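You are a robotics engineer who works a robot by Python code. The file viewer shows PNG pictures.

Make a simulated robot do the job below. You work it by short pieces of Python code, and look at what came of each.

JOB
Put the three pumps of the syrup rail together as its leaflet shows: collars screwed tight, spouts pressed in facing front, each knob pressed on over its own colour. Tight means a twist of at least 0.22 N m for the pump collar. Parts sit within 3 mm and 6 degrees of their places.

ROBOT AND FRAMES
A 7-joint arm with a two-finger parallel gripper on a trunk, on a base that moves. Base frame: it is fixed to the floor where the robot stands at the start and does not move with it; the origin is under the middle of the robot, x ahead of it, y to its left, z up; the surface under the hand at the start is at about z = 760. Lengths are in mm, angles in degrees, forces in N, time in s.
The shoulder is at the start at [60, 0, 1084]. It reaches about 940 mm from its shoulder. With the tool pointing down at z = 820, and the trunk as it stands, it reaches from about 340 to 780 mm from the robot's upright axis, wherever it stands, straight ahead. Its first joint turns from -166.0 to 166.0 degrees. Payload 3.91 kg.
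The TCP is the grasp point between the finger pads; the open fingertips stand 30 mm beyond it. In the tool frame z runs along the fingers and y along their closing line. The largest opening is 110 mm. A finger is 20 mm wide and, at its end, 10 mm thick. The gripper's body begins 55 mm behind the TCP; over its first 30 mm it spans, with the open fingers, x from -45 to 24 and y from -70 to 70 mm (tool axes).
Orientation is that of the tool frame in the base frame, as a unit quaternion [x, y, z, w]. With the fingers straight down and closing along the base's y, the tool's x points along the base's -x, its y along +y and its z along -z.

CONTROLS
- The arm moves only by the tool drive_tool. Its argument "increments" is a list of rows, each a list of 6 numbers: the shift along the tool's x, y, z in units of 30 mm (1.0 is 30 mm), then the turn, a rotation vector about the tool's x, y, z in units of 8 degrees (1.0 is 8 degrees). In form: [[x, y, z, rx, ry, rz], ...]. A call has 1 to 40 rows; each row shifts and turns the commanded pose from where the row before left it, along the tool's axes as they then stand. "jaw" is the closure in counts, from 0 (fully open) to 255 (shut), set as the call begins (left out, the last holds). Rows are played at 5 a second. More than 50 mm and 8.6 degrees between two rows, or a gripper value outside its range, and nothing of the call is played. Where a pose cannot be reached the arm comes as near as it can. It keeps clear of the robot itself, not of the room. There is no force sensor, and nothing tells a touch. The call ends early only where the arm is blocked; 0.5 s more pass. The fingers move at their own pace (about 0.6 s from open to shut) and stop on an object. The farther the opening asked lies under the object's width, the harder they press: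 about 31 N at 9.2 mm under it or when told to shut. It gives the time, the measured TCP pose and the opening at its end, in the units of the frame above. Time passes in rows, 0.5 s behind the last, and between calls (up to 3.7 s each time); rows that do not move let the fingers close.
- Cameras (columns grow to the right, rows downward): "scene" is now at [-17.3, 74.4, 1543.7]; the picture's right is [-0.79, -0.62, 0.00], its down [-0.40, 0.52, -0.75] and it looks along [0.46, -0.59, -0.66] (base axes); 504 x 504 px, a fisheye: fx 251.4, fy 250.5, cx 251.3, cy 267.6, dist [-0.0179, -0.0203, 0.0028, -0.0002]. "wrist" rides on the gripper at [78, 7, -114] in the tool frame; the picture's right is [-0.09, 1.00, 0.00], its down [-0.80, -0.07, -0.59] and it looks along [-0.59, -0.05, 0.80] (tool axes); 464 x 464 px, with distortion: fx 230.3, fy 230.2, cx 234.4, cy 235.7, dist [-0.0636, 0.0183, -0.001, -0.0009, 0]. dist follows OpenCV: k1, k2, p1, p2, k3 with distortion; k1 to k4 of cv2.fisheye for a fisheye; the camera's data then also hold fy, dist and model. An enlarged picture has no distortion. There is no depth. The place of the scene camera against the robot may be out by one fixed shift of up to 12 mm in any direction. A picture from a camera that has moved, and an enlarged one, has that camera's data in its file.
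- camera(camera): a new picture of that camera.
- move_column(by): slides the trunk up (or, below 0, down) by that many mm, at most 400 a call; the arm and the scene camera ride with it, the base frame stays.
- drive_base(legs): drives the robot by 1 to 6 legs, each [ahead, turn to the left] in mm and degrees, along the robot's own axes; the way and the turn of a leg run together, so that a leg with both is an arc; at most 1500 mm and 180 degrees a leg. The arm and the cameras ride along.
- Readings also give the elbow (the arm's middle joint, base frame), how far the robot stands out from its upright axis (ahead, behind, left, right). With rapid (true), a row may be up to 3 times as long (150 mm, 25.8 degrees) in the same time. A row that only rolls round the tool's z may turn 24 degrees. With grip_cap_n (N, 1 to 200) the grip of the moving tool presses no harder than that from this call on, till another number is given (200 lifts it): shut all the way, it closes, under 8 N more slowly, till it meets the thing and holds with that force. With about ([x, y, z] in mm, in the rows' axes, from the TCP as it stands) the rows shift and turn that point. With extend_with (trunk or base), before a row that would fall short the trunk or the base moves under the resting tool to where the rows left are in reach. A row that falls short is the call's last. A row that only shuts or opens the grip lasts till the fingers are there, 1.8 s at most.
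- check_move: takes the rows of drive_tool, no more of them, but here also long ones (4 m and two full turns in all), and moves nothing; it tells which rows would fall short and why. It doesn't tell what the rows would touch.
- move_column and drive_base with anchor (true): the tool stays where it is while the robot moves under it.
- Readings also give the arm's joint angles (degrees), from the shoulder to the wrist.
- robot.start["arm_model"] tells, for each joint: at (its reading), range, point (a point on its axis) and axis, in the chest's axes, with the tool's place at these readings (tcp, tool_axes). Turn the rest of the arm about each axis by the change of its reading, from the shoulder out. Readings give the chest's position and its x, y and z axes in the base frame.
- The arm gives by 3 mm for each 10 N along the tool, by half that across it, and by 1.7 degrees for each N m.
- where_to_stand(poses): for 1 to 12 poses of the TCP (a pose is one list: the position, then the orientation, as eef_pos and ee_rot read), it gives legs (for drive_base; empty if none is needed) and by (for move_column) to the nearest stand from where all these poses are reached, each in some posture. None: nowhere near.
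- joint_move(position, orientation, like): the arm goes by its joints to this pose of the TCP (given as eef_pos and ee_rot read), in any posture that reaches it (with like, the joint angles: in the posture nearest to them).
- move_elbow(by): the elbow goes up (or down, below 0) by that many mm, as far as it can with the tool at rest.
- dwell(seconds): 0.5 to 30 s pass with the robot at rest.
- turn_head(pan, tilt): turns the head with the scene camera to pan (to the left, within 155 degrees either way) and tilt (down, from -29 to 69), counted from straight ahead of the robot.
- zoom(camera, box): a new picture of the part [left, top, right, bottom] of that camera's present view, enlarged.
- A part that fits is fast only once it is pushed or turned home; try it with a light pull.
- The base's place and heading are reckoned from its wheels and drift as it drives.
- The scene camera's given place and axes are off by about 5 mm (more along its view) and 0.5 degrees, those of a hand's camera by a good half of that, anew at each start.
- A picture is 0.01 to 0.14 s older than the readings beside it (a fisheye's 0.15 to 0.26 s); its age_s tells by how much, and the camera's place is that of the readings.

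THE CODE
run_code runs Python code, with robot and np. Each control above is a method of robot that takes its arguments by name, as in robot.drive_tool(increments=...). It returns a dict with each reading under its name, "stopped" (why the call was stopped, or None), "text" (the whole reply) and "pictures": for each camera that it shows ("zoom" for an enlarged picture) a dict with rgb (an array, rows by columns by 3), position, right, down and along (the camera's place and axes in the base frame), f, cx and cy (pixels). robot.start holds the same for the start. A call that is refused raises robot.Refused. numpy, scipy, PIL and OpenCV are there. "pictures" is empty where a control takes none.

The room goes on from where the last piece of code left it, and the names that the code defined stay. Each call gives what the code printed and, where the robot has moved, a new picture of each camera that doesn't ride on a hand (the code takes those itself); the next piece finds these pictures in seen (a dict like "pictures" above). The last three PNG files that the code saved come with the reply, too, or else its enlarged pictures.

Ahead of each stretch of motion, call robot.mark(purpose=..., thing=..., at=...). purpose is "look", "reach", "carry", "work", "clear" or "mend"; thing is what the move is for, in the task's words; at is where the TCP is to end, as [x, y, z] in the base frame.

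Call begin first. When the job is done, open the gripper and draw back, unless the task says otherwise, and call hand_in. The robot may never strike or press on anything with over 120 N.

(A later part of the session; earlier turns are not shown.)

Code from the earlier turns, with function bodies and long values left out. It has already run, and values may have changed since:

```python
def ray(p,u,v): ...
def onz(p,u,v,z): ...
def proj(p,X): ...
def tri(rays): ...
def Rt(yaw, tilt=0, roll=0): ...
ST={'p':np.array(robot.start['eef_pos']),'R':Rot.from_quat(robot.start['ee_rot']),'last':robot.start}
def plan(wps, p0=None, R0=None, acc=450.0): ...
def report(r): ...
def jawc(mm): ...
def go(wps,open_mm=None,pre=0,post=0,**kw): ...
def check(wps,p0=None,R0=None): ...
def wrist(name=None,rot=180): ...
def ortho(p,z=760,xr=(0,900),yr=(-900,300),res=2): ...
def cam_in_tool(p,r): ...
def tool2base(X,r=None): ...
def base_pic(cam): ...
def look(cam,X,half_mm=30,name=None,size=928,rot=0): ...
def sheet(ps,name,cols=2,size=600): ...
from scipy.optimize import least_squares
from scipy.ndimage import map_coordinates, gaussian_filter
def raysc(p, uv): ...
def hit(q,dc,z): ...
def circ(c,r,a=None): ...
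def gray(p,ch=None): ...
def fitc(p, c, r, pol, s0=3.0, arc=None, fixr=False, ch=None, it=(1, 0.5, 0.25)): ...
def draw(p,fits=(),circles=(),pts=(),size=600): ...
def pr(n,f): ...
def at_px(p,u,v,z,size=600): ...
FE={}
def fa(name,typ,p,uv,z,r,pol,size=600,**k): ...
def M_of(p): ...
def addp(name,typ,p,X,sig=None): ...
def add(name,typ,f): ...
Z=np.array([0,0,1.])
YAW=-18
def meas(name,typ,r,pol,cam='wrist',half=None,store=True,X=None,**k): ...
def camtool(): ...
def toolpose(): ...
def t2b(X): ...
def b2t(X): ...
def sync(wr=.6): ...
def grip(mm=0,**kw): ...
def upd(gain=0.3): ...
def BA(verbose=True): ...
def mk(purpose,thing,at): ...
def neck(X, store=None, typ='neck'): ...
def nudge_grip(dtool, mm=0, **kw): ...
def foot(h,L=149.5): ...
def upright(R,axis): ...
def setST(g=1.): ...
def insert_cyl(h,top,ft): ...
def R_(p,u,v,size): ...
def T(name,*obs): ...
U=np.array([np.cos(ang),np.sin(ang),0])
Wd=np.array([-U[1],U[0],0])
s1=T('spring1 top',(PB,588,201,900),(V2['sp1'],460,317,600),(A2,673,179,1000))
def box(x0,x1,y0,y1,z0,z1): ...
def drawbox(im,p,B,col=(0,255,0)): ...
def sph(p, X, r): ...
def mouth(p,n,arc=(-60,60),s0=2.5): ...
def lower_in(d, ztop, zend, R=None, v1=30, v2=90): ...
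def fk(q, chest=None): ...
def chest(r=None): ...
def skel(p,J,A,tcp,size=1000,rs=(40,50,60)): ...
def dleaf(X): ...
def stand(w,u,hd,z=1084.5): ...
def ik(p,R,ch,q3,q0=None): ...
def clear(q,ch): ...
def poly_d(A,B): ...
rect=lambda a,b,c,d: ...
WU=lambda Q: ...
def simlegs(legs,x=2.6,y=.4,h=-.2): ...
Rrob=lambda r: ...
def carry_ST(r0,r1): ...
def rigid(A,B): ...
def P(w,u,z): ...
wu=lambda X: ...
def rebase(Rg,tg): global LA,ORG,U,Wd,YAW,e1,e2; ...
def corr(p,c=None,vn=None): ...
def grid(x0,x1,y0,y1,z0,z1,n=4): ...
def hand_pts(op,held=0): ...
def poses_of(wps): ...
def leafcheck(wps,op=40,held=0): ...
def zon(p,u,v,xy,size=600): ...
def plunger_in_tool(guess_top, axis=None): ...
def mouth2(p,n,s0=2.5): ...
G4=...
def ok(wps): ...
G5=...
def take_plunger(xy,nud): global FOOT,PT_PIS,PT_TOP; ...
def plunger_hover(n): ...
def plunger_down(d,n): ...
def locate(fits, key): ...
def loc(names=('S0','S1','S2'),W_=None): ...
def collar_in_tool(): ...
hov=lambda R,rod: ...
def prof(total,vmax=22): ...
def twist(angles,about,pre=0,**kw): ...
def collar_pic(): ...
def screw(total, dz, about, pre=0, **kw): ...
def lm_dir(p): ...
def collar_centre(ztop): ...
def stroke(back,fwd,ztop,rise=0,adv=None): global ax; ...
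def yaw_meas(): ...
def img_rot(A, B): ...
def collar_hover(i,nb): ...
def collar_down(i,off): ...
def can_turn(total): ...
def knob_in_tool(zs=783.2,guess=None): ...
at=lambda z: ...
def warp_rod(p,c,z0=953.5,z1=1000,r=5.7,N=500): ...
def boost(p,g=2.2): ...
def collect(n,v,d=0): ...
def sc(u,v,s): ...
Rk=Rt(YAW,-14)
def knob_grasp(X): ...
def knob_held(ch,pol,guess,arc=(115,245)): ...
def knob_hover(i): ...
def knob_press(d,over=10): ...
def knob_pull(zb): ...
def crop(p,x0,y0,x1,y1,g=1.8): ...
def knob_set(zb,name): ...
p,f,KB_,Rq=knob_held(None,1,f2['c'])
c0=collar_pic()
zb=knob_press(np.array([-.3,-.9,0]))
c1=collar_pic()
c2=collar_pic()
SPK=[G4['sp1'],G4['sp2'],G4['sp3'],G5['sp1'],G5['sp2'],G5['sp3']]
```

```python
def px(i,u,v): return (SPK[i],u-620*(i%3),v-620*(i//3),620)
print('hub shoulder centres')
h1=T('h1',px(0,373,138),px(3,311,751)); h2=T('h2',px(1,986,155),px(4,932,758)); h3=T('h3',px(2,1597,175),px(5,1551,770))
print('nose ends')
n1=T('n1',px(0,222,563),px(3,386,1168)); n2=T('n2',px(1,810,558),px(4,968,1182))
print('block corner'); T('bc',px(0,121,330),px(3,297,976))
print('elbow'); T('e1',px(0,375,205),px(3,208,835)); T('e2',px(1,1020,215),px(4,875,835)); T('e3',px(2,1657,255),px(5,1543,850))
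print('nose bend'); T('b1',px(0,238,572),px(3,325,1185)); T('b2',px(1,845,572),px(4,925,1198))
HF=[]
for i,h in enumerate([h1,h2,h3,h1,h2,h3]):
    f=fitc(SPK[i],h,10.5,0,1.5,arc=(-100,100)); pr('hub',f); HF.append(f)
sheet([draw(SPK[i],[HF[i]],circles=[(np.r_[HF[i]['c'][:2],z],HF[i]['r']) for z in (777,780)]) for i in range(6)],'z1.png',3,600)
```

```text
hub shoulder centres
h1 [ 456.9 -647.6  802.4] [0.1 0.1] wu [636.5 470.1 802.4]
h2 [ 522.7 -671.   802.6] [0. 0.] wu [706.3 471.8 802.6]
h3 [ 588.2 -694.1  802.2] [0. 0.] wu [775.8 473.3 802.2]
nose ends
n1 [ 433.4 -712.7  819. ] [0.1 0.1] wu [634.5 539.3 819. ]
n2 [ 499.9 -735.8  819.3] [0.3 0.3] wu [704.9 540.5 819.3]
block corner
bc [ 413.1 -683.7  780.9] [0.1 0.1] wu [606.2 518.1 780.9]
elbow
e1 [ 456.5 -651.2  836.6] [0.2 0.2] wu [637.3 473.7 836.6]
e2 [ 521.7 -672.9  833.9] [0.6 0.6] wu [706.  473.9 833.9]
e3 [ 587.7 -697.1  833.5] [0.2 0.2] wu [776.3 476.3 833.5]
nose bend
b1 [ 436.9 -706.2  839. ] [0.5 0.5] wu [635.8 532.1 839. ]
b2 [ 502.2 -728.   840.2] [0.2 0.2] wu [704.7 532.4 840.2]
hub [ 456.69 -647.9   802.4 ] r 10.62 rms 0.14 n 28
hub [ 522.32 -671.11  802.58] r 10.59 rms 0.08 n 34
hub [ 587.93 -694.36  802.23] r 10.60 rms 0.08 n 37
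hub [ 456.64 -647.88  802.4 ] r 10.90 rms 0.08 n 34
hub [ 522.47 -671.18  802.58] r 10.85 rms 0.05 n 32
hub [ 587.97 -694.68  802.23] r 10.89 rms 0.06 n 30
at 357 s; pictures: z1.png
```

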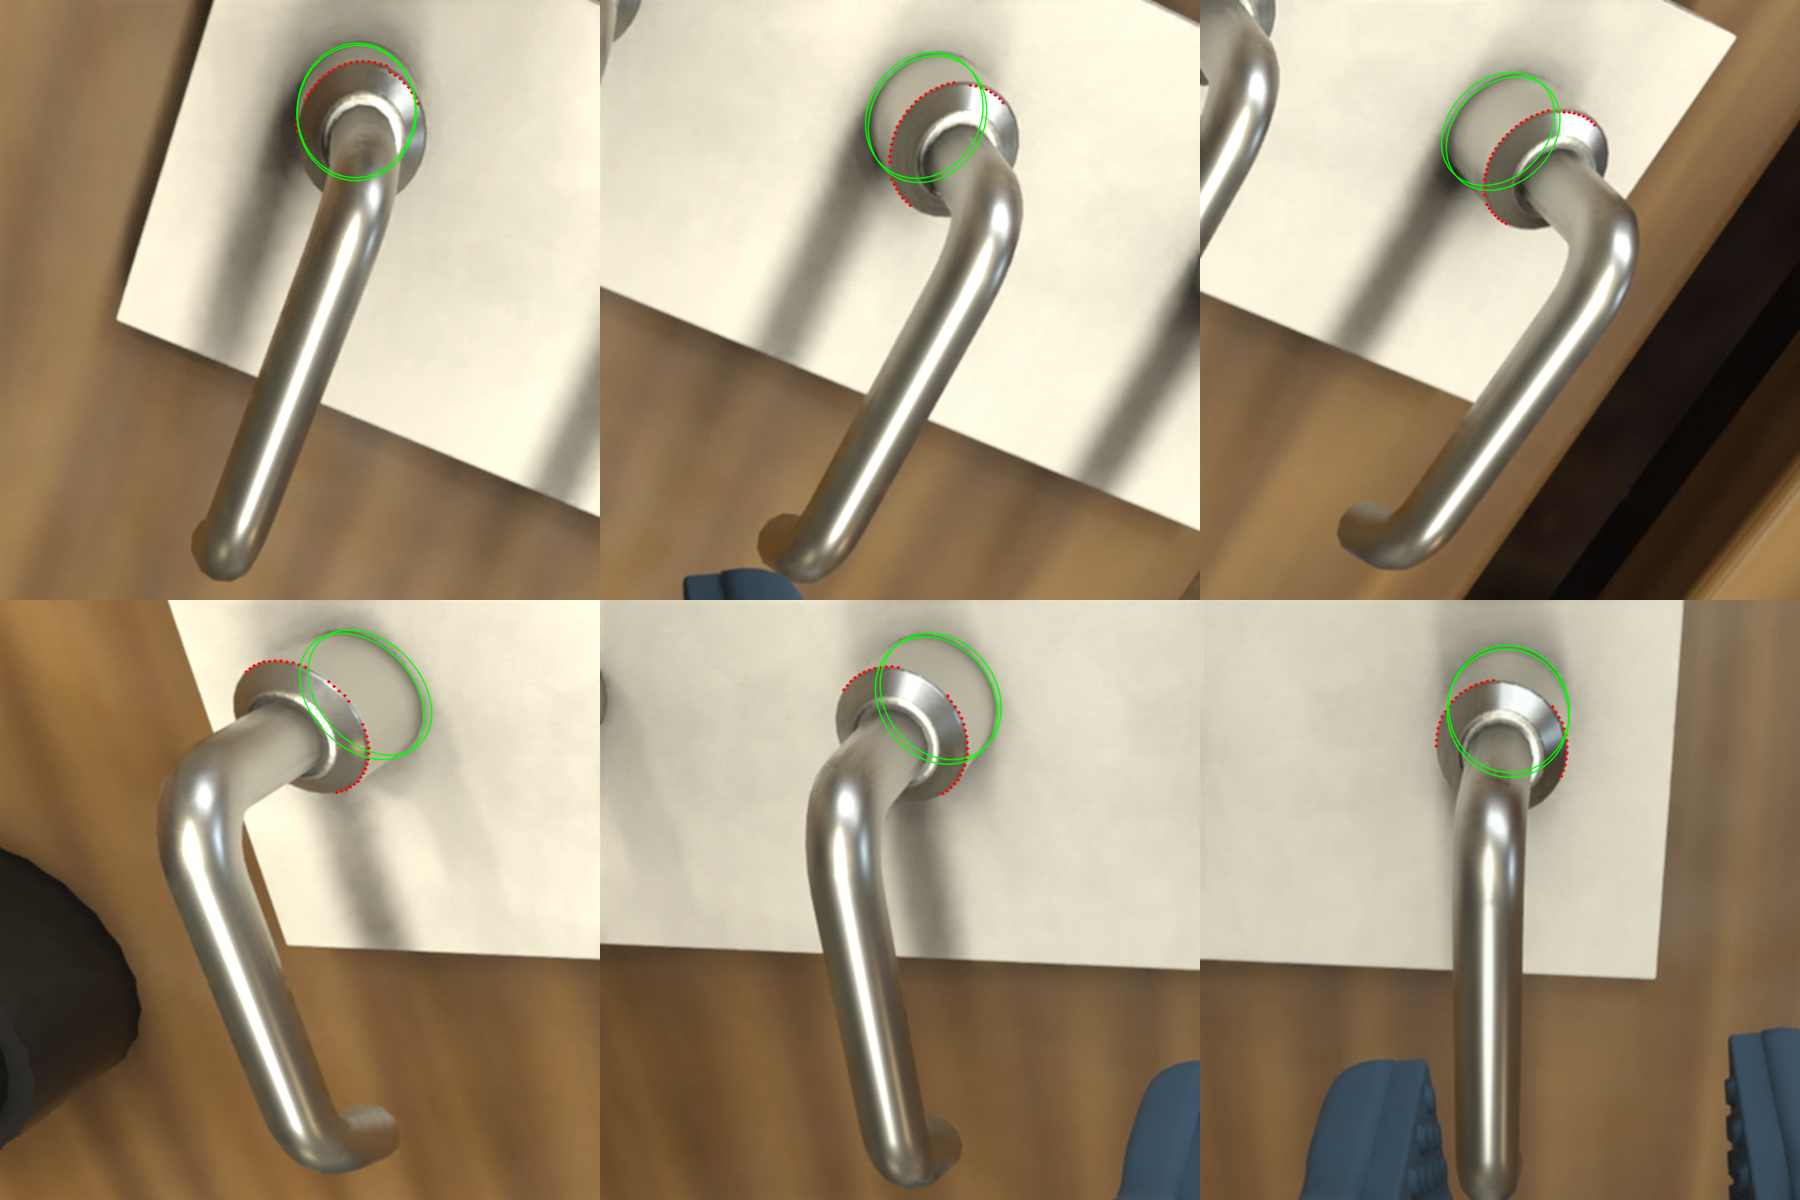

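```python
for i in range(3): FE['P%d'%(i+1)]=np.r_[(.5*(HF[i]['c']+HF[i+3]['c']))[:2],802.4]; print(wu(FE['P%d'%(i+1)]))
YP=YAW+90-1.4
def evalstand(w,z,tilt,u=257,hd=-18.8,q3s=(0,)):
    ch=stand(w,u,hd,z); out=[]
    for nm in ['P1','P2','P3']:
        R=Rt(YP,tilt); tp=np.r_[FE[nm][:2],793.5]-R.apply([0,0,21.5]); o=[]
        for q3 in q3s:
            q,e=ik(tp,R,ch,q3); o.append((int(q[3]),int(e),int(clear(q,ch).min())))
        out.append((nm,o))
    for nm in ['S0','S1','S2']:
        R=Rt(YAW,tilt); o=[]
        for dz in (0,45):
            tp=FE[nm]+(12.6+dz)*Z-R.apply([0,0,21.5]); q,e=ik(tp,R,ch,0); o.append((int(q[1]),int(q[3]),int(e)))
        out.append((nm,o))
    print(w,z,tilt,out)
for w in (20,41,70,100):
    for z in (1161,1080):
        evalstand(w,z,0,q3s=(0,-25,25))
```

```text
[636.4 470.5 802.4]
[706.1 472.  802.4]
[775.7 473.8 802.4]
20 1161 0 [('P1', [(78, 0, 29), (78, 0, 29), (78, 0, 29)]), ('P2', [(57, 0, 25), (57, 0, 24), (57, 0, 25)]), ('P3', [(11, 5, 14), (11, 5, 10), (11, 5, 18)]), ('S0', [(35, 113, 0), (30, 112, 0)]), ('S1', [(27, 131, 0), (21, 130, 0)]), ('S2', [(23, 142, 0), (14, 142, 0)])]
20 1080 0 [('P1', [(82, 0, 29), (82, 0, 29), (82, 0, 29)]), ('P2', [(62, 0, 25), (62, 0, 23), (62, 0, 25)]), ('P3', [(21, 0, 15), (21, 0, 7), (21, 0, 21)]), ('S0', [(26, 111, 0), (22, 109, 0)]), ('S1', [(16, 129, 0), (10, 127, 0)]), ('S2', [(9, 140, 0), (2, 138, 0)])]
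41 1161 0 [('P1', [(84, 0, 29), (84, 0, 29), (84, 0, 29)]), ('P2', [(64, 0, 25), (64, 0, 23), (64, 0, 25)]), ('P3', [(32, 0, 22), (32, 0, 13), (32, 0, 30)]), ('S0', [(34, 115, 0), (29, 115, 0)]), ('S1', [(26, 134, 0), (19, 133, 0)]), ('S2', [(21, 146, 0), (13, 145, 0)])]
41 1080 0 [('P1', [(87, 0, 29), (87, 0, 29), (87, 0, 29)]), ('P2', [(68, 0, 25), (68, 0, 23), (68, 0, 25)]), ('P3', [(40, 0, 21), (40, 0, 9), (40, 0, 30)]), ('S0', [(25, 114, 0), (20, 112, 0)]), ('S1', [(14, 132, 0), (8, 130, 0)]), ('S2', [(6, 144, 0), (0, 141, 0)])]
70 1161 0 [('P1', [(90, 0, 29), (90, 0, 29), (90, 0, 29)]), ('P2', [(73, 0, 25), (73, 0, 23), (73, 0, 25)]), ('P3', [(49, 0, 31), (49, 0, 18), (49, 0, 39)]), ('S0', [(33, 119, 0), (27, 118, 0)]), ('S1', [(24, 138, 0), (17, 137, 0)]), ('S2', [(21, 146, 16), (11, 146, 12)])]
70 1080 0 [('P1', [(94, 0, 29), (94, 0, 29), (94, 0, 29)]), ('P2', [(77, 0, 25), (77, 0, 22), (77, 0, 25)]), ('P3', [(54, 0, 27), (54, 0, 13), (54, 0, 37)]), ('S0', [(23, 117, 0), (18, 115, 0)]), ('S1', [(11, 136, 0), (5, 133, 0)]), ('S2', [(4, 146, 6), (-3, 145, 0)])]
100 1161 0 [('P1', [(97, 0, 29), (97, 0, 29), (97, 0, 29)]), ('P2', [(81, 0, 25), (81, 0, 23), (81, 0, 25)]), ('P3', [(60, 0, 36), (60, 0, 24), (60, 0, 45)]), ('S0', [(31, 122, 0), (25, 121, 0)]), ('S1', [(23, 141, 0), (15, 141, 0)]), ('S2', [(21, 146, 35), (11, 146, 32)])]
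100 1080 0 [('P1', [(100, 0, 29), (100, 0, 29), (100, 0, 29)]), ('P2', [(84, 0, 25), (84, 0, 22), (84, 0, 25)]), ('P3', [(65, 0, 32), (65, 0, 18), (65, 0, 41)]), ('S0', [(21, 120, 0), (16, 118, 0)]), ('S1', [(9, 139, 0), (3, 137, 0)]), ('S2', [(3, 146, 25), (-6, 146, 12)])]
at 357 s; pictures: none, as the robot has not moved
```

```python
evalstand(160,1161,0,q3s=(0,-25,25))
Rp=Rt(YP); g=np.r_[FE['P3'][:2],815.5]
p1=np.r_[ST['p'][:2],zb+0.5]
wps=[(p1+55*Z+6*Wd,Rk,180,18),(P(600,130,1112),Rt(YAW+30,-8),235,80),(P(750,455,1100),Rt(YP-8),235,50),(np.r_[g[:2],960],Rp,235,30),(g+45*Z,Rp,200,10),(g,Rp,100)]
sv=dict(ST); ST['p']=p1
leafcheck(wps,44)
ch=chest()
for p,R in poses_of(wps)[::3]:
    out=[]
    for q3 in [-20,0]:
        q,e=ik(p,R,ch,q3); out.append(np.round(clear(q,ch)).tolist())
    print(wu(p),np.round(q),out)
ST['p']=sv['p']
```

```text
160 1161 0 [('P1', [(108, 0, 29), (108, 0, 29), (108, 0, 29)]), ('P2', [(94, 0, 25), (94, 0, 23), (94, 0, 25)]), ('P3', [(78, 0, 45), (78, 0, 34), (78, 0, 52)]), ('S0', [(29, 127, 0), (23, 126, 0)]), ('S1', [(21, 146, 5), (12, 146, 2)]), ('S2', [(22, 146, 73), (11, 146, 70)])]
hand to leaflet 32 at [771.4 470.7 982.8] rows 24
[ 458.6 -104.3 1038.2] [-52.  28.   0. 112.  14.  50.  41.] [[264.0, 255.0, 219.0, 334.0, 539.0], [264.0, 255.0, 219.0, 334.0, 518.0]]
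[ 462.6 -104.1 1073.6] [-51.  24.   0. 111.  13.  55.  42.] [[287.0, 278.0, 233.0, 347.0, 552.0], [287.0, 278.0, 233.0, 347.0, 534.0]]
[ 491.9  -56.1 1092.3] [-45.  21.   0. 113.  10.  57.  32.] [[280.0, 271.0, 211.0, 327.0, 557.0], [280.0, 271.0, 211.0, 327.0, 543.0]]
[ 527.1    4.4 1098.7] [-37.  18.   0. 115.   6.  57.  19.] [[269.0, 260.0, 189.0, 301.0, 557.0], [269.0, 260.0, 189.0, 301.0, 546.0]]
[ 562.2   65.1 1105. ] [-29.  17.   0. 116.   2.  57.   5.] [[263.0, 254.0, 171.0, 277.0, 554.0], [263.0, 254.0, 171.0, 277.0, 546.0]]
[ 596.1  126.5 1109.4] [-20.  16.   0. 115.  -1.  56. -10.] [[258.0, 249.0, 157.0, 255.0, 548.0], [258.0, 249.0, 157.0, 255.0, 543.0]]
[ 627.3  189.6 1109.5] [-11.  17.   0. 114.  -3.  55. -27.] [[252.0, 243.0, 144.0, 233.0, 536.0], [252.0, 243.0, 144.0, 233.0, 534.0]]
[ 656.9  253.3 1107.4] [ -2.  19.   0. 111.  -4.  54. -45.] [[246.0, 237.0, 133.0, 213.0, 518.0], [246.0, 237.0, 133.0, 213.0, 519.0]]
[ 686.4  317.2 1105.1] [  6.  23.   0. 105.  -3.  54. -63.] [[242.0, 233.0, 126.0, 198.0, 494.0], [242.0, 233.0, 126.0, 198.0, 499.0]]
[ 715.8  381.  1102.7] [ 13.  28.   0.  98.  -2.  55. -81.] [[240.0, 231.0, 123.0, 197.0, 464.0], [240.0, 231.0, 123.0, 197.0, 472.0]]
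[ 744.5  439.5 1086.6] [ 18.  35.   0.  89.  -0.  56. -97.] [[230.0, 221.0, 118.0, 203.0, 423.0], [230.0, 221.0, 118.0, 203.0, 434.0]]
[ 763.1  464.6 1028.6] [  20.   42.    0.   85.    0.   52. -106.] [[185.0, 176.0, 85.0, 180.0, 372.0], [185.0, 176.0, 85.0, 180.0, 386.0]]
[773.5 472.2 961.9] [  21.   50.    0.   83.    0.   47. -109.] [[133.0, 124.0, 60.0, 159.0, 322.0], [133.0, 124.0, 60.0, 159.0, 338.0]]
[775.7 473.8 901. ] [  21.   56.    0.   82.    0.   42. -110.] [[90.0, 82.0, 59.0, 155.0, 278.0], [91.0, 82.0, 59.0, 155.0, 295.0]]
[775.7 473.8 856.8] [  21.   61.    0.   80.    0.   39. -110.] [[62.0, 61.0, 59.0, 156.0, 245.0], [66.0, 61.0, 59.0, 156.0, 263.0]]
[775.7 473.8 826.5] [  21.   65.    0.   78.    0.   37. -110.] [[44.0, 55.0, 59.0, 162.0, 221.0], [50.0, 55.0, 59.0, 162.0, 240.0]]
at 357 s; pictures: none, as the robot has not moved
```

```python
knob_set(zb+1.5,'brown (chocolate) knob')
ok(wps); mk('reach','spout for the chocolate pump',g)
r=go(wps,open_mm=52,pre=2,grip_cap_n=200); W=upd(0.3); print(np.round(clear(np.array(r['joint angles']),chest())))
h=FE['P3']; p=look('wrist',h-8*Z,22); pw=look('wrist',h+35*U+25*Z,60)
sheet([W,draw(p,circles=[(h,10.7),(h-21.5*Z,10.7)]),pw],'z1.png',3,620)
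```

```text
t 358.3 pos [ 467.9  -44.9 1034.4] err [1.3 1.2 2.7] roterr [ 0.1  -0.16 -0.07] open 39.0 stop None q [-57.7, 28.3, -6.9, 112.6, 18.5, 49.8, 37.3]
24 every row is in reach
t 364.2 pos [ 587.8 -695.7  816.3] err [-0.2 -1.2  0.8] roterr [ 0.19  0.13 -0.03] open 52.1 stop None q [17.3, 66.0, -5.2, 78.1, 8.1, 36.3, -115.1]
  cam err [1.3 0.3 0.9] [ 0.12  0.01 -0.11]
[ 45.  56.  60. 165. 228.]
at 364 s; pictures: scene, z1.png
```

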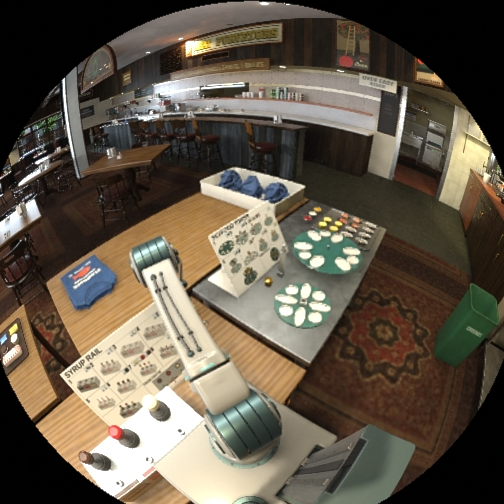

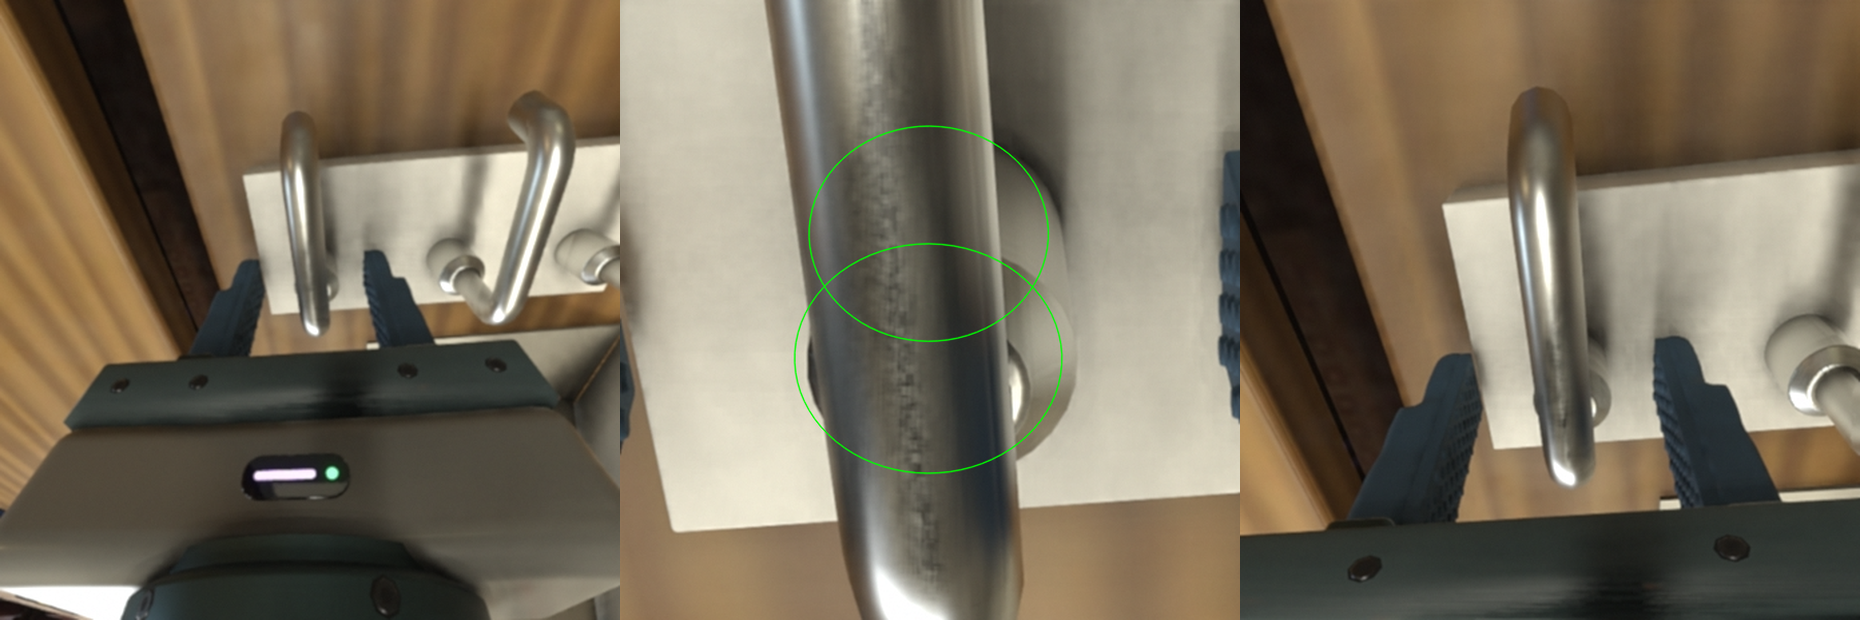

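```python
fs=[];ims=[]
for nm in ['P2','P1']:
    q=look('wrist',FE[nm]-5*Z,20); f=fitc(q,FE[nm]-1.2*Wd-1*U,10.7,0,1.5,arc=(-100,60),fixr=True); pr(nm,f); print(wu(f['c'])-wu(FE[nm])); fs.append((f,FE[nm])); ims.append(draw(q,[f],circles=[(f['c']-21.5*Z,10.7)]))
f=fitc(p,h-1.2*Wd-1*U,10.7,0,1.2,arc=(-140,-45),fixr=True); pr('P3',f); print(wu(f['c'])-wu(h)); ims.append(draw(p,[f]))
sheet(ims,'z1.png',3,600)
```

```text
P2 [ 521.81 -670.8   802.4 ] r 10.70 rms 0.02 n 32
[-0.7 -0.1  0. ]
P1 [ 456.46 -647.64  802.4 ] r 10.70 rms 0.06 n 22
[-0.3 -0.2  0. ]
P3 [ 586.98 -693.52  802.4 ] r 10.70 rms 0.06 n 18
[-1.2 -0.6  0. ]
at 364 s; pictures: z1.png
```

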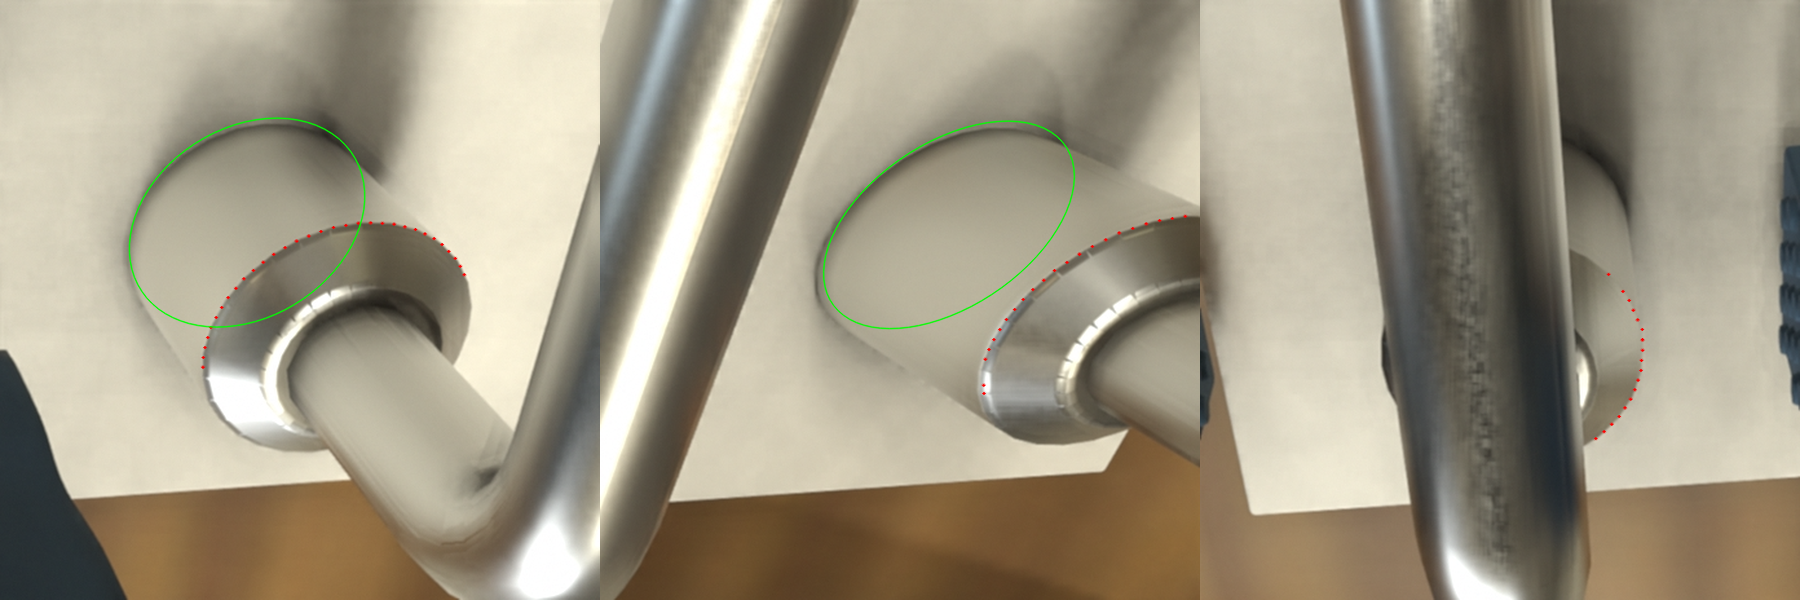

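```python
kt=b2t(f['c']); print(kt)
d=[kt[0]-.4,kt[1],1.0]; mk('reach','spout for the chocolate pump',ST['p']+ST['R'].apply(d))
r=nudge_grip(d,0); W=upd(0)
def hub_meas(nm,nbs,show=True):
    fs=[];ims=[]
    for n in nbs:
        q=look('wrist',FE[n]-5*Z,20); f=fitc(q,FE[n]+HO,10.7,0,1.5,arc=(-100,60) if wu(FE[n])[0]<wu(FE[nm])[0] else (-60,100),fixr=True); pr(n,f); print('  ',wu(f['c'])-wu(FE[n])); ims.append(draw(q,[f]))
    q=look('wrist',FE[nm]-8*Z,22); f=fitc(q,FE[nm]+HO,10.7,0,1.2,arc=(-140,-45),fixr=True); pr(nm,f); print('  ',wu(f['c'])-wu(FE[nm]),'in tool',b2t(f['c'])); ims.append(draw(q,[f]))
    return f,ims
HO=-.8*Wd-.4*U
f,ims=hub_meas('P3',['P2','P1'])
def spout_pic():
    p=robot.zoom(camera='wrist',box=[140,70,330,260])['pictures']['zoom']; p['cam']='wrist'; p['t']=ST['last']['time']; return p
s0=spout_pic(); sheet(ims+[s0],'z1.png',2,700)
```

```text
[ 0.1  2.3 14. ]
t 364.9 pos [ 586.3 -694.   816.2] err [ 0.3 -0.4  1.4] roterr [ 0.14  0.11 -0.01] open 21.0 stop None q [17.4, 65.8, -5.1, 78.7, 8.1, 35.9, -115.2]
  cam err [ 1.9 -0.7  1.2] [-0.1  -0.04 -0.09]
P2 [ 522.66 -672.13  802.4 ] r 10.70 rms 0.02 n 32
   [0.6 0.8 0. ]
P1 [ 457.53 -649.14  802.4 ] r 10.70 rms 0.08 n 15
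   [1.2 0.9 0. ]
P3 [ 587.68 -694.8   802.4 ] r 10.70 rms 0.13 n 14
   [-0.2  0.3  0. ] in tool [ 0.5  0.  13.5]
at 365 s; pictures: scene, z1.png
```

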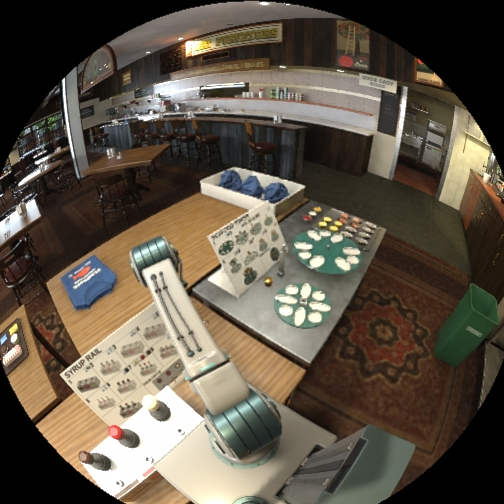

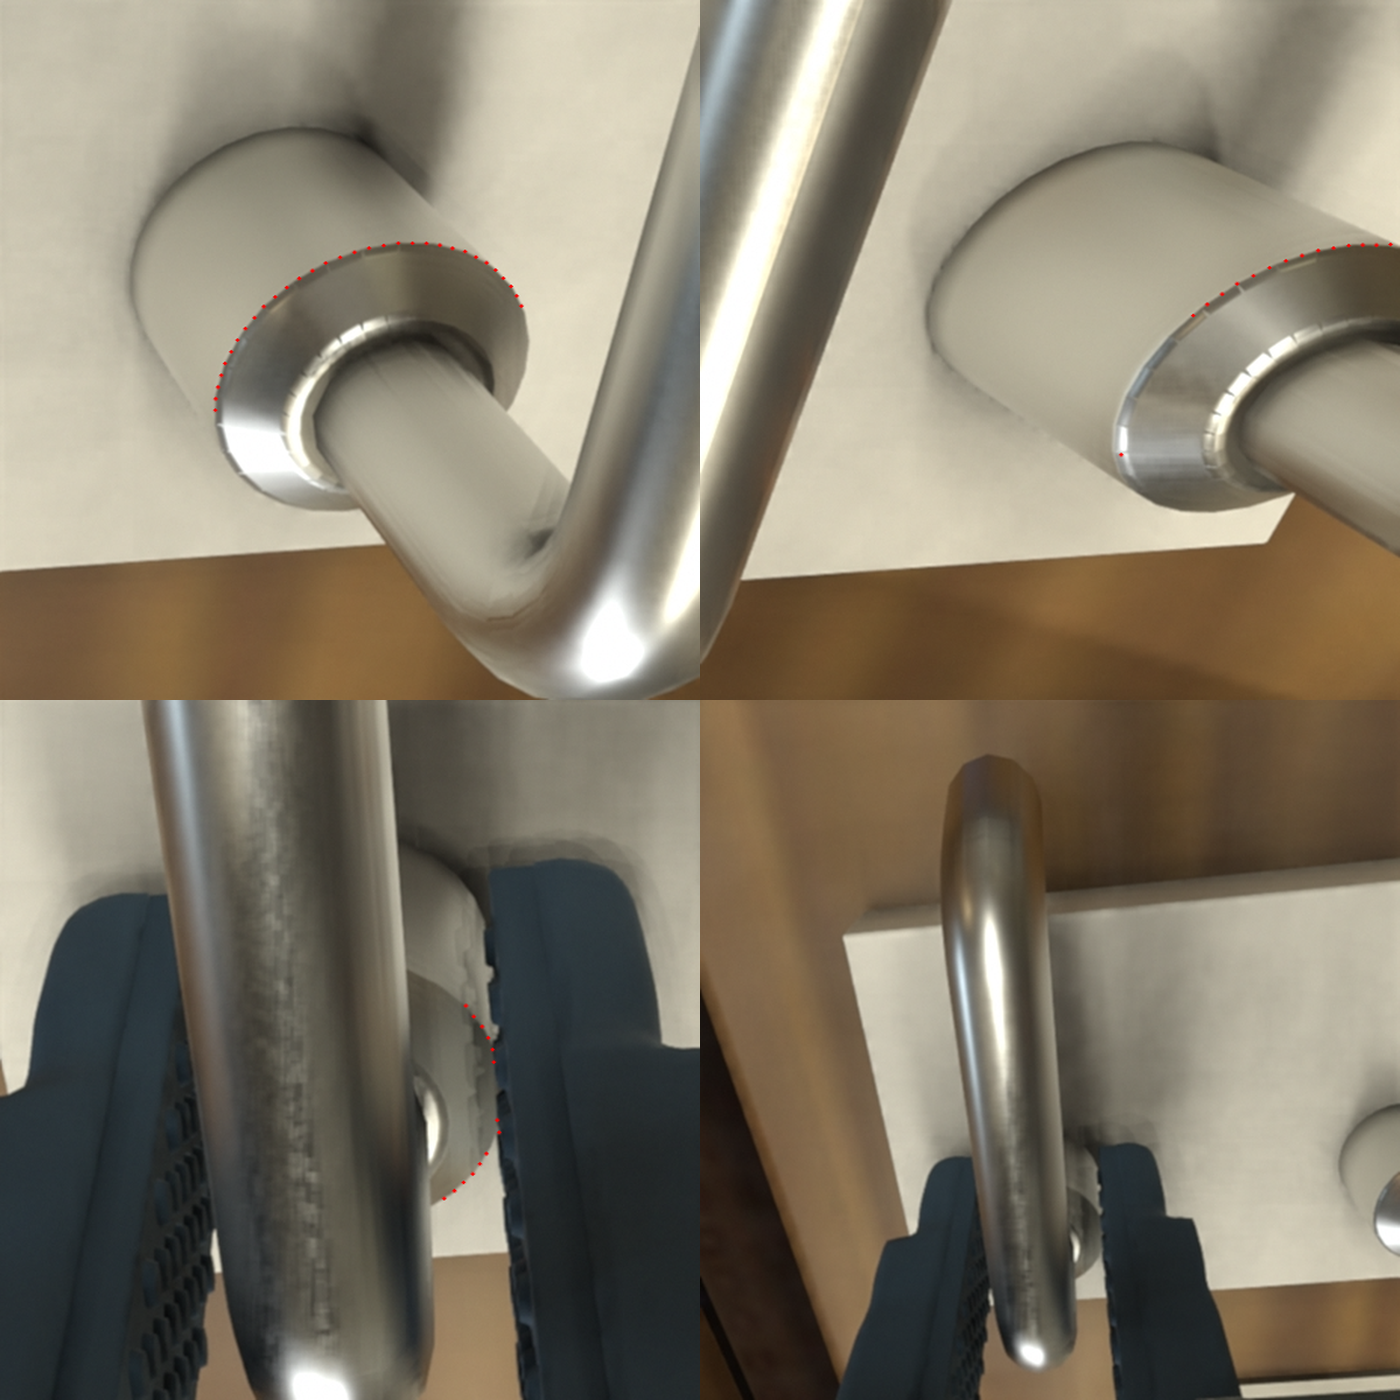

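```python
def arm_dir(p,zt=-23.2,xs=np.arange(22,56,2.)):
    g=gray(p); q=corr(p); tp,R=toolpose(); out=[]; uv=[]
    for x in xs:
        ys=np.linspace(-11,11,221); X=R.apply(np.c_[np.full_like(ys,x),ys,np.full_like(ys,zt)])+tp; u=proj(q,X)
        rgb=np.stack([map_coordinates(gaussian_filter(p['rgb'][...,k].astype(float),.8),[u[:,1],u[:,0]],order=1) for k in range(3)],1)
        d=np.linalg.norm(np.gradient(rgb,axis=0),axis=1)
        best=max((d[i]+d[i+w],i,w) for i in range(20,95) for w in range(106,120) if i+w<221)
        _,i,w=best; out.append((x,ys[i+w//2],w*.1)); uv+= [u[i],u[i+w]]
    out=np.array(out); s=least_squares(lambda a:a[0]+a[1]*out[:,0]-out[:,1],[0,0],loss='cauchy',f_scale=.15).x
    mid=np.median(out[:,1]/out[:,0])
    print('arm: y0 %.2f slope %.2f deg; from hub %.2f deg; width %.1f'%(s[0],np.degrees(s[1]),np.degrees(mid),np.median(out[:,2]))); return np.degrees(mid),dict(uv=np.array(uv))
a_,fa=arm_dir(s0); sheet([draw(s0,[fa])],'z1.png',1,700)
HT=np.array([0.,0.,35.9])   # hub's foot in the tool frame
Rq=Rt(YAW+a_); tgt=FE['S0']+27*Z-Rq.apply(HT); print(wu(tgt))
p0=ST['p'].copy()
wps=[(p0+26*Z,None,70),(p0+130*Z,None,220,40),(P(735,465,1095),Rt(YP-8),235,50),(P(600,230,1112),Rt(YAW+42),235,80),(P(420,-95,1112),Rt(YAW+4),235,30),(np.r_[tgt[:2],1060],Rq,200,20),(tgt,Rq,120)]
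leafcheck(wps,22,56); ok(wps)
for p,R in poses_of(wps)[::3]:
    q,e=ik(p,R,ch,0); print(wu(p),np.round(q),np.round(clear(q,ch)))
```

```text
arm: y0 -0.12 slope 0.53 deg; from hub 0.39 deg; width 10.9
[ 370.9 -105.1  989.5]
hand to leaflet 19 at [ 699.   402.3 1099.5] rows 27
27 every row is in reach
[773.6 473.5 820. ] [  21.   65.    0.   79.    0.   36. -110.] [ 47.  53.  57. 162. 236.]
[773.6 473.5 839.3] [  21.   63.    0.   80.    0.   37. -110.] [ 56.  55.  57. 159. 251.]
[773.6 473.5 883. ] [  21.   58.    0.   82.    0.   40. -110.] [ 79.  71.  57. 154. 284.]
[770.7 472.9 947. ] [  21.   51.    0.   84.    0.   45. -109.] [120. 111.  56. 155. 330.]
[ 755.4  469.5 1015.5] [  21.   43.    0.   87.    0.   50. -106.] [173. 164.  75. 175. 384.]
[ 734.2  457.6 1080.3] [  21.   34.    0.   90.    0.   55. -101.] [226. 217. 116. 209. 436.]
[ 699.   402.3 1099.5] [ 16.  26.   0. 101.   0.  53. -87.] [237. 228. 120. 201. 483.]
[ 664.   341.5 1103.9] [ 10.  20.   0. 111.   0.  50. -71.] [244. 235. 129. 200. 518.]
[ 629.1  280.6 1108.1] [  3.  14.   0. 118.   0.  47. -54.] [255. 246. 145. 223. 549.]
[ 594.5  219.5 1111.1] [ -6.  10.   0. 124.   0.  46. -36.] [270. 261. 164. 251. 574.]
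[ 560.2  158.1 1112. ] [-17.   7.   0. 128.   0.  45. -18.] [285. 276. 186. 281. 592.]
[ 526.1   96.6 1112. ] [-28.   5.   0. 130.   0.  45.   1.] [303. 294. 211. 312. 601.]
[ 492.1   35.1 1112. ] [-39.   6.   0. 129.   0.  45.  20.] [323. 314. 237. 344. 604.]
[ 458.   -26.4 1112. ] [-50.   8.   0. 126.   0.  46.  38.] [346. 337. 266. 378. 602.]
[ 421.9  -81.8 1105.5] [-59.  12.   0. 122.   0.  46.  54.] [370. 361. 298. 411. 597.]
[ 382.  -102.8 1071.6] [-66.  16.   0. 124.   0.  40.  64.] [382. 373. 319. 433. 593.]
[ 371.2 -105.  1035.8] [-68.  20.   0. 126.   0.  35.  67.] [371. 362. 311. 425. 582.]
[ 370.9 -105.1 1000.4] [-68.  24.   0. 127.   0.  29.  67.] [354. 345. 295. 408. 564.]
at 365 s; pictures: scene, z1.png
```

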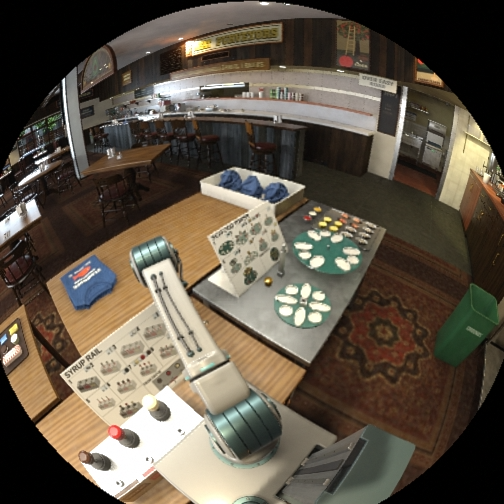

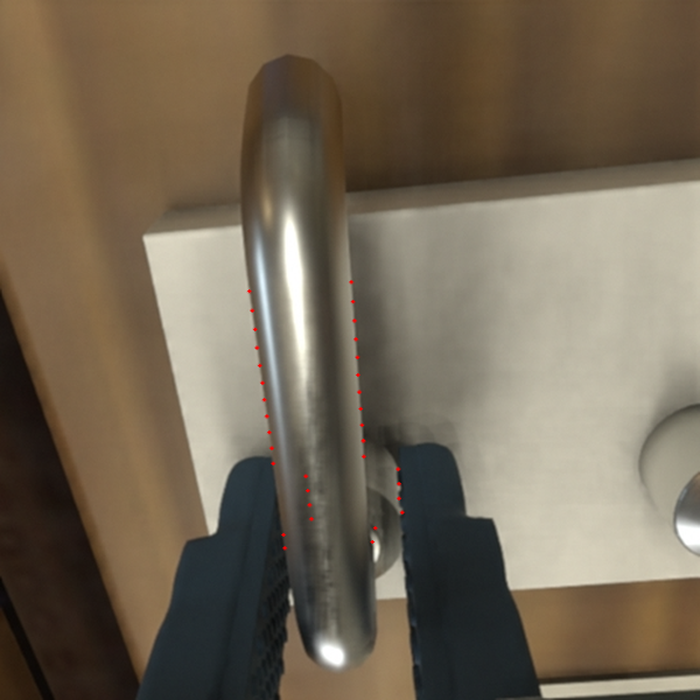

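```python
wps=[(p0+26*Z,None,70),(p0+130*Z,None,220,40),(P(715,472,1100),Rt(YP-10),235,50),(P(640,230,1108),Rt(YAW+44),235,80),(P(560,-30,1104),Rt(YAW+14),235,70),(P(400,-104,1100),Rq,235,28),(np.r_[tgt[:2],1050],Rq,200,15),(tgt,Rq,120)]
assert leafcheck(wps,22,56)>28; ok(wps)
def knob_clear(wps,op=22,held=56):
    Hp=np.vstack([hand_pts(op,held),grid(0,75,-6,6,-30,0)]); m=1e9
    for p,R in poses_of(wps):
        X=R.apply(Hp)+p
        for i in range(3):
            c=FE['H%d'%i]; dr=np.maximum(np.linalg.norm(X[:,:2]-c[:2],axis=1)-21,0); dz=np.maximum(X[:,2]-1024.5,0)+np.maximum(990-X[:,2],0); m=min(m,np.hypot(dr,dz).min())
    print('hand to knobs',round(m,1)); return m
assert knob_clear(wps)>11
print(min(ik(p,R,ch,0)[0][1] for p,R in poses_of(wps)[::3]))
mk('carry','spout for the chocolate pump',tgt)
r=go(wps); W=upd(0.3); s1=spout_pic(); loc(('S1','S2'))
q=look('wrist',FE['S0'],22)
sheet([W,s0,s1,draw(q,circles=[(FE['S0'],12),(FE['S0'],6.2),(t2b(HT),10.7)])],'z1.png',2,700)
```

```text
hand to leaflet 22 at [ 691.4  395.8 1102.5] rows 28
Traceback (most recent call last):
  File "code172", line 2, in <module>
    assert leafcheck(wps,22,56)>28; ok(wps)
           ^^^^^^^^^^^^^^^^^^^^^^^
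AssertionError
at 365 s; pictures: none, as the robot has not moved
```

```python
wps=[(p0+26*Z,None,70),(p0+130*Z,None,220,40),(P(680,474,1085),Rt(YP-10),235,50),(P(630,230,1100),Rt(YAW+44),235,80),(P(560,-30,1104),Rt(YAW+14),235,70),(P(400,-104,1100),Rq,235,28),(np.r_[tgt[:2],1050],Rq,200,15),(tgt,Rq,120)]
assert leafcheck(wps,22,56)>28; ok(wps)
def knob_clear(wps,op=22,held=56):
    Hp=np.vstack([hand_pts(op,held),grid(0,75,-6,6,-30,0)]); m=1e9
    for p,R in poses_of(wps):
        X=R.apply(Hp)+p
        for i in range(3):
            c=FE['H%d'%i]; dr=np.maximum(np.linalg.norm(X[:,:2]-c[:2],axis=1)-21,0); dz=np.maximum(X[:,2]-1024.5,0)+np.maximum(990-X[:,2],0); m=min(m,np.hypot(dr,dz).min())
    print('hand to knobs',round(m,1)); return m
assert knob_clear(wps)>11
q2m=min(ik(p,R,ch,0)[0][1] for p,R in poses_of(wps)[::3]); print(q2m); assert q2m>10
mk('carry','spout for the chocolate pump',tgt)
r=go(wps); W=upd(0.3); s1=spout_pic(); loc(('S1','S2'))
q=look('wrist',FE['S0'],22)
sheet([W,s0,s1,draw(q,circles=[(FE['S0'],12),(FE['S0'],6.2),(t2b(HT),10.7)])],'z1.png',2,700)
```

```text
hand to leaflet 25 at [ 664.7  399.5 1089.6] rows 28
Traceback (most recent call last):
  File "code173", line 2, in <module>
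    assert leafcheck(wps,22,56)>28; ok(wps)
           ^^^^^^^^^^^^^^^^^^^^^^^
AssertionError
at 365 s; pictures: none, as the robot has not moved
```

```python
ok(wps)
def knob_clear(wps,op=22,held=56):
    Hp=np.vstack([hand_pts(op,held),grid(0,75,-6,6,-30,0)]); m=1e9
    for p,R in poses_of(wps):
        X=R.apply(Hp)+p
        for i in range(3):
            c=FE['H%d'%i]; dr=np.maximum(np.linalg.norm(X[:,:2]-c[:2],axis=1)-21,0); dz=np.maximum(X[:,2]-1024.5,0)+np.maximum(990-X[:,2],0); m=min(m,np.hypot(dr,dz).min())
    print('hand to knobs',round(m,1)); return m
assert knob_clear(wps)>11
q2m=min(ik(p,R,ch,0)[0][1] for p,R in poses_of(wps)[::3]); print(q2m); assert q2m>10
mk('carry','spout for the chocolate pump',tgt)
r=go(wps); W=upd(0.3); s1=spout_pic(); loc(('S1','S2'))
q=look('wrist',FE['S0'],22)
sheet([W,s0,s1,draw(q,circles=[(FE['S0'],12),(FE['S0'],6.2),(t2b(HT),10.7)])],'z1.png',2,700)
```

```text
28 every row is in reach
hand to knobs 19.4
13.823515208957541
t 370.9 pos [385.6 -18.  988.7] err [ 1.4  0.2 -0.8] roterr [-0.05 -0.34  0.09] open 21.0 stop None q [-70.7, 25.9, -3.4, 126.9, 2.7, 27.2, 64.1]
  cam err [ 1.3 -0.5  0.3] [-0.09 -0.3   0.06]
  S1 off [ 0.1 -0.1] rms 0.02 n 72;
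loc [-0.04, -0.11, -0.02, 0.0, -0.0, 0.0] res mm [0.0]
at 371 s; pictures: scene, z1.png
```

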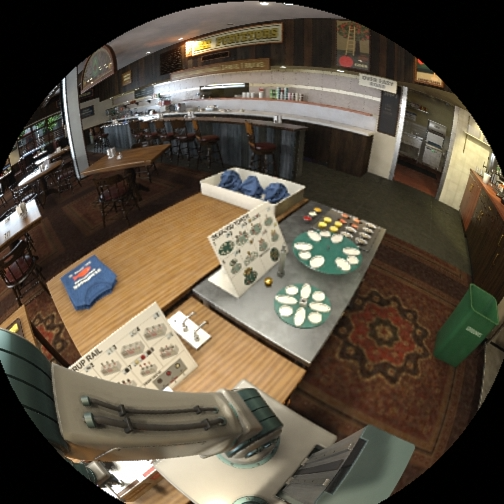

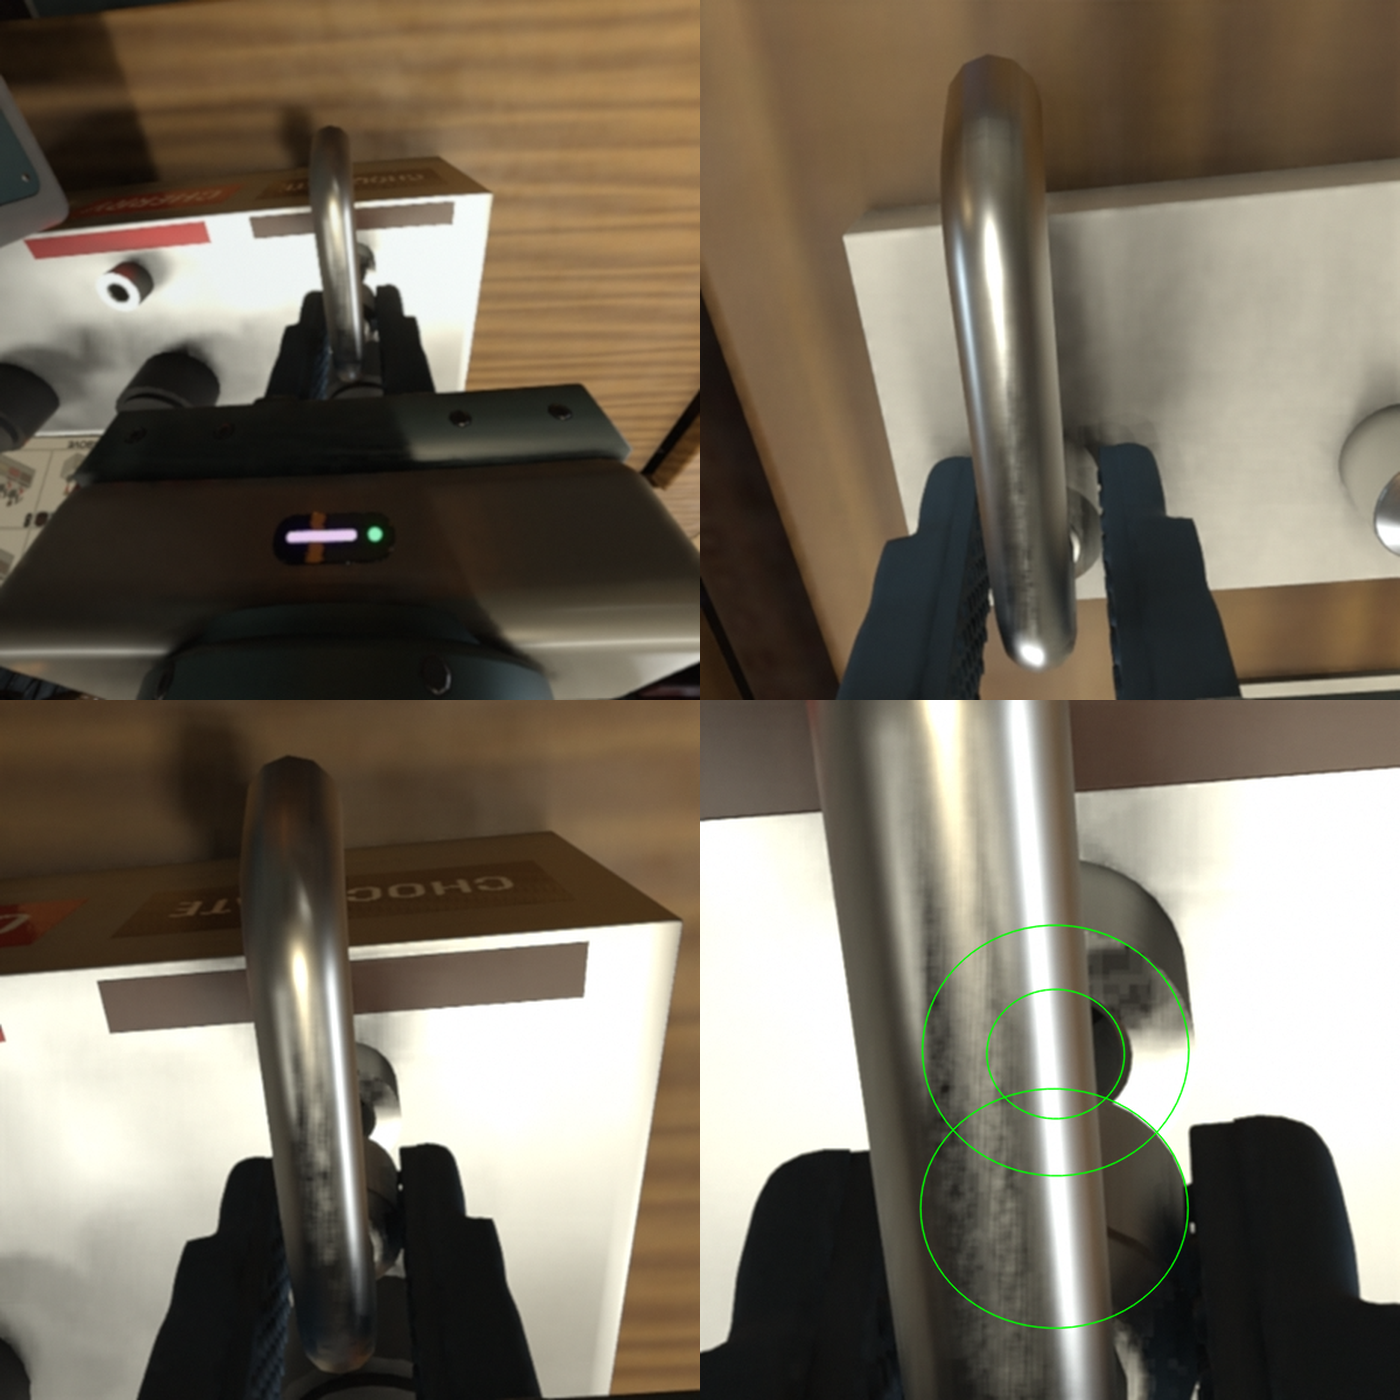

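```python
def sock_hover(i,nbs,arc=(-128,-55)):
    nm='S%d'%i; fits=[]; ims=[]
    for n in nbs:
        q=look('wrist',FE[n],14); f=fitc(q,FE[n],6.2,1,3,fixr=True); pr(n,f); fits.append((f,FE[n]))
    q=look('wrist',FE[nm],14); f=fitc(q,FE[nm]+(fits[0][0]['c']-fits[0][1] if fits else 0),6.2,1,1.2,arc=arc,fixr=True); pr(nm,f); print(' off',np.round(wu(f['c'])-wu(FE[nm]),2)); fits.append((f,FE[nm]))
    locate(fits,('wrist',q['t']))
    ft=t2b(HT); tip=t2b(HT+[0,0,17]); print('hub foot - socket (w,u,z)',wu(ft)-wu(FE[nm]),'stem tip',wu(tip)-wu(FE[nm]))
    sheet([draw(q,[f],circles=[(FE[nm],12),(ft,10.7)]),q],'z1.png',2,700); return tip-FE[nm]
dd=sock_hover(0,['S1'])
```

```text
S1 [ 342.14 -146.31  926.57] r 6.20 rms 0.02 n 72
S0 [384.77 -17.7  926.57] r 6.20 rms 0.01 n 12
 off [ 0.4 -0.7  0. ]
loc [-0.74, -0.51, 0.73, 0.0, 0.02, -0.07] res mm [0.1, 0.09]
hub foot - socket (w,u,z) [ 1.6  0.7 26.4] stem tip [1.6 0.7 9.4]
at 371 s; pictures: z1.png
```

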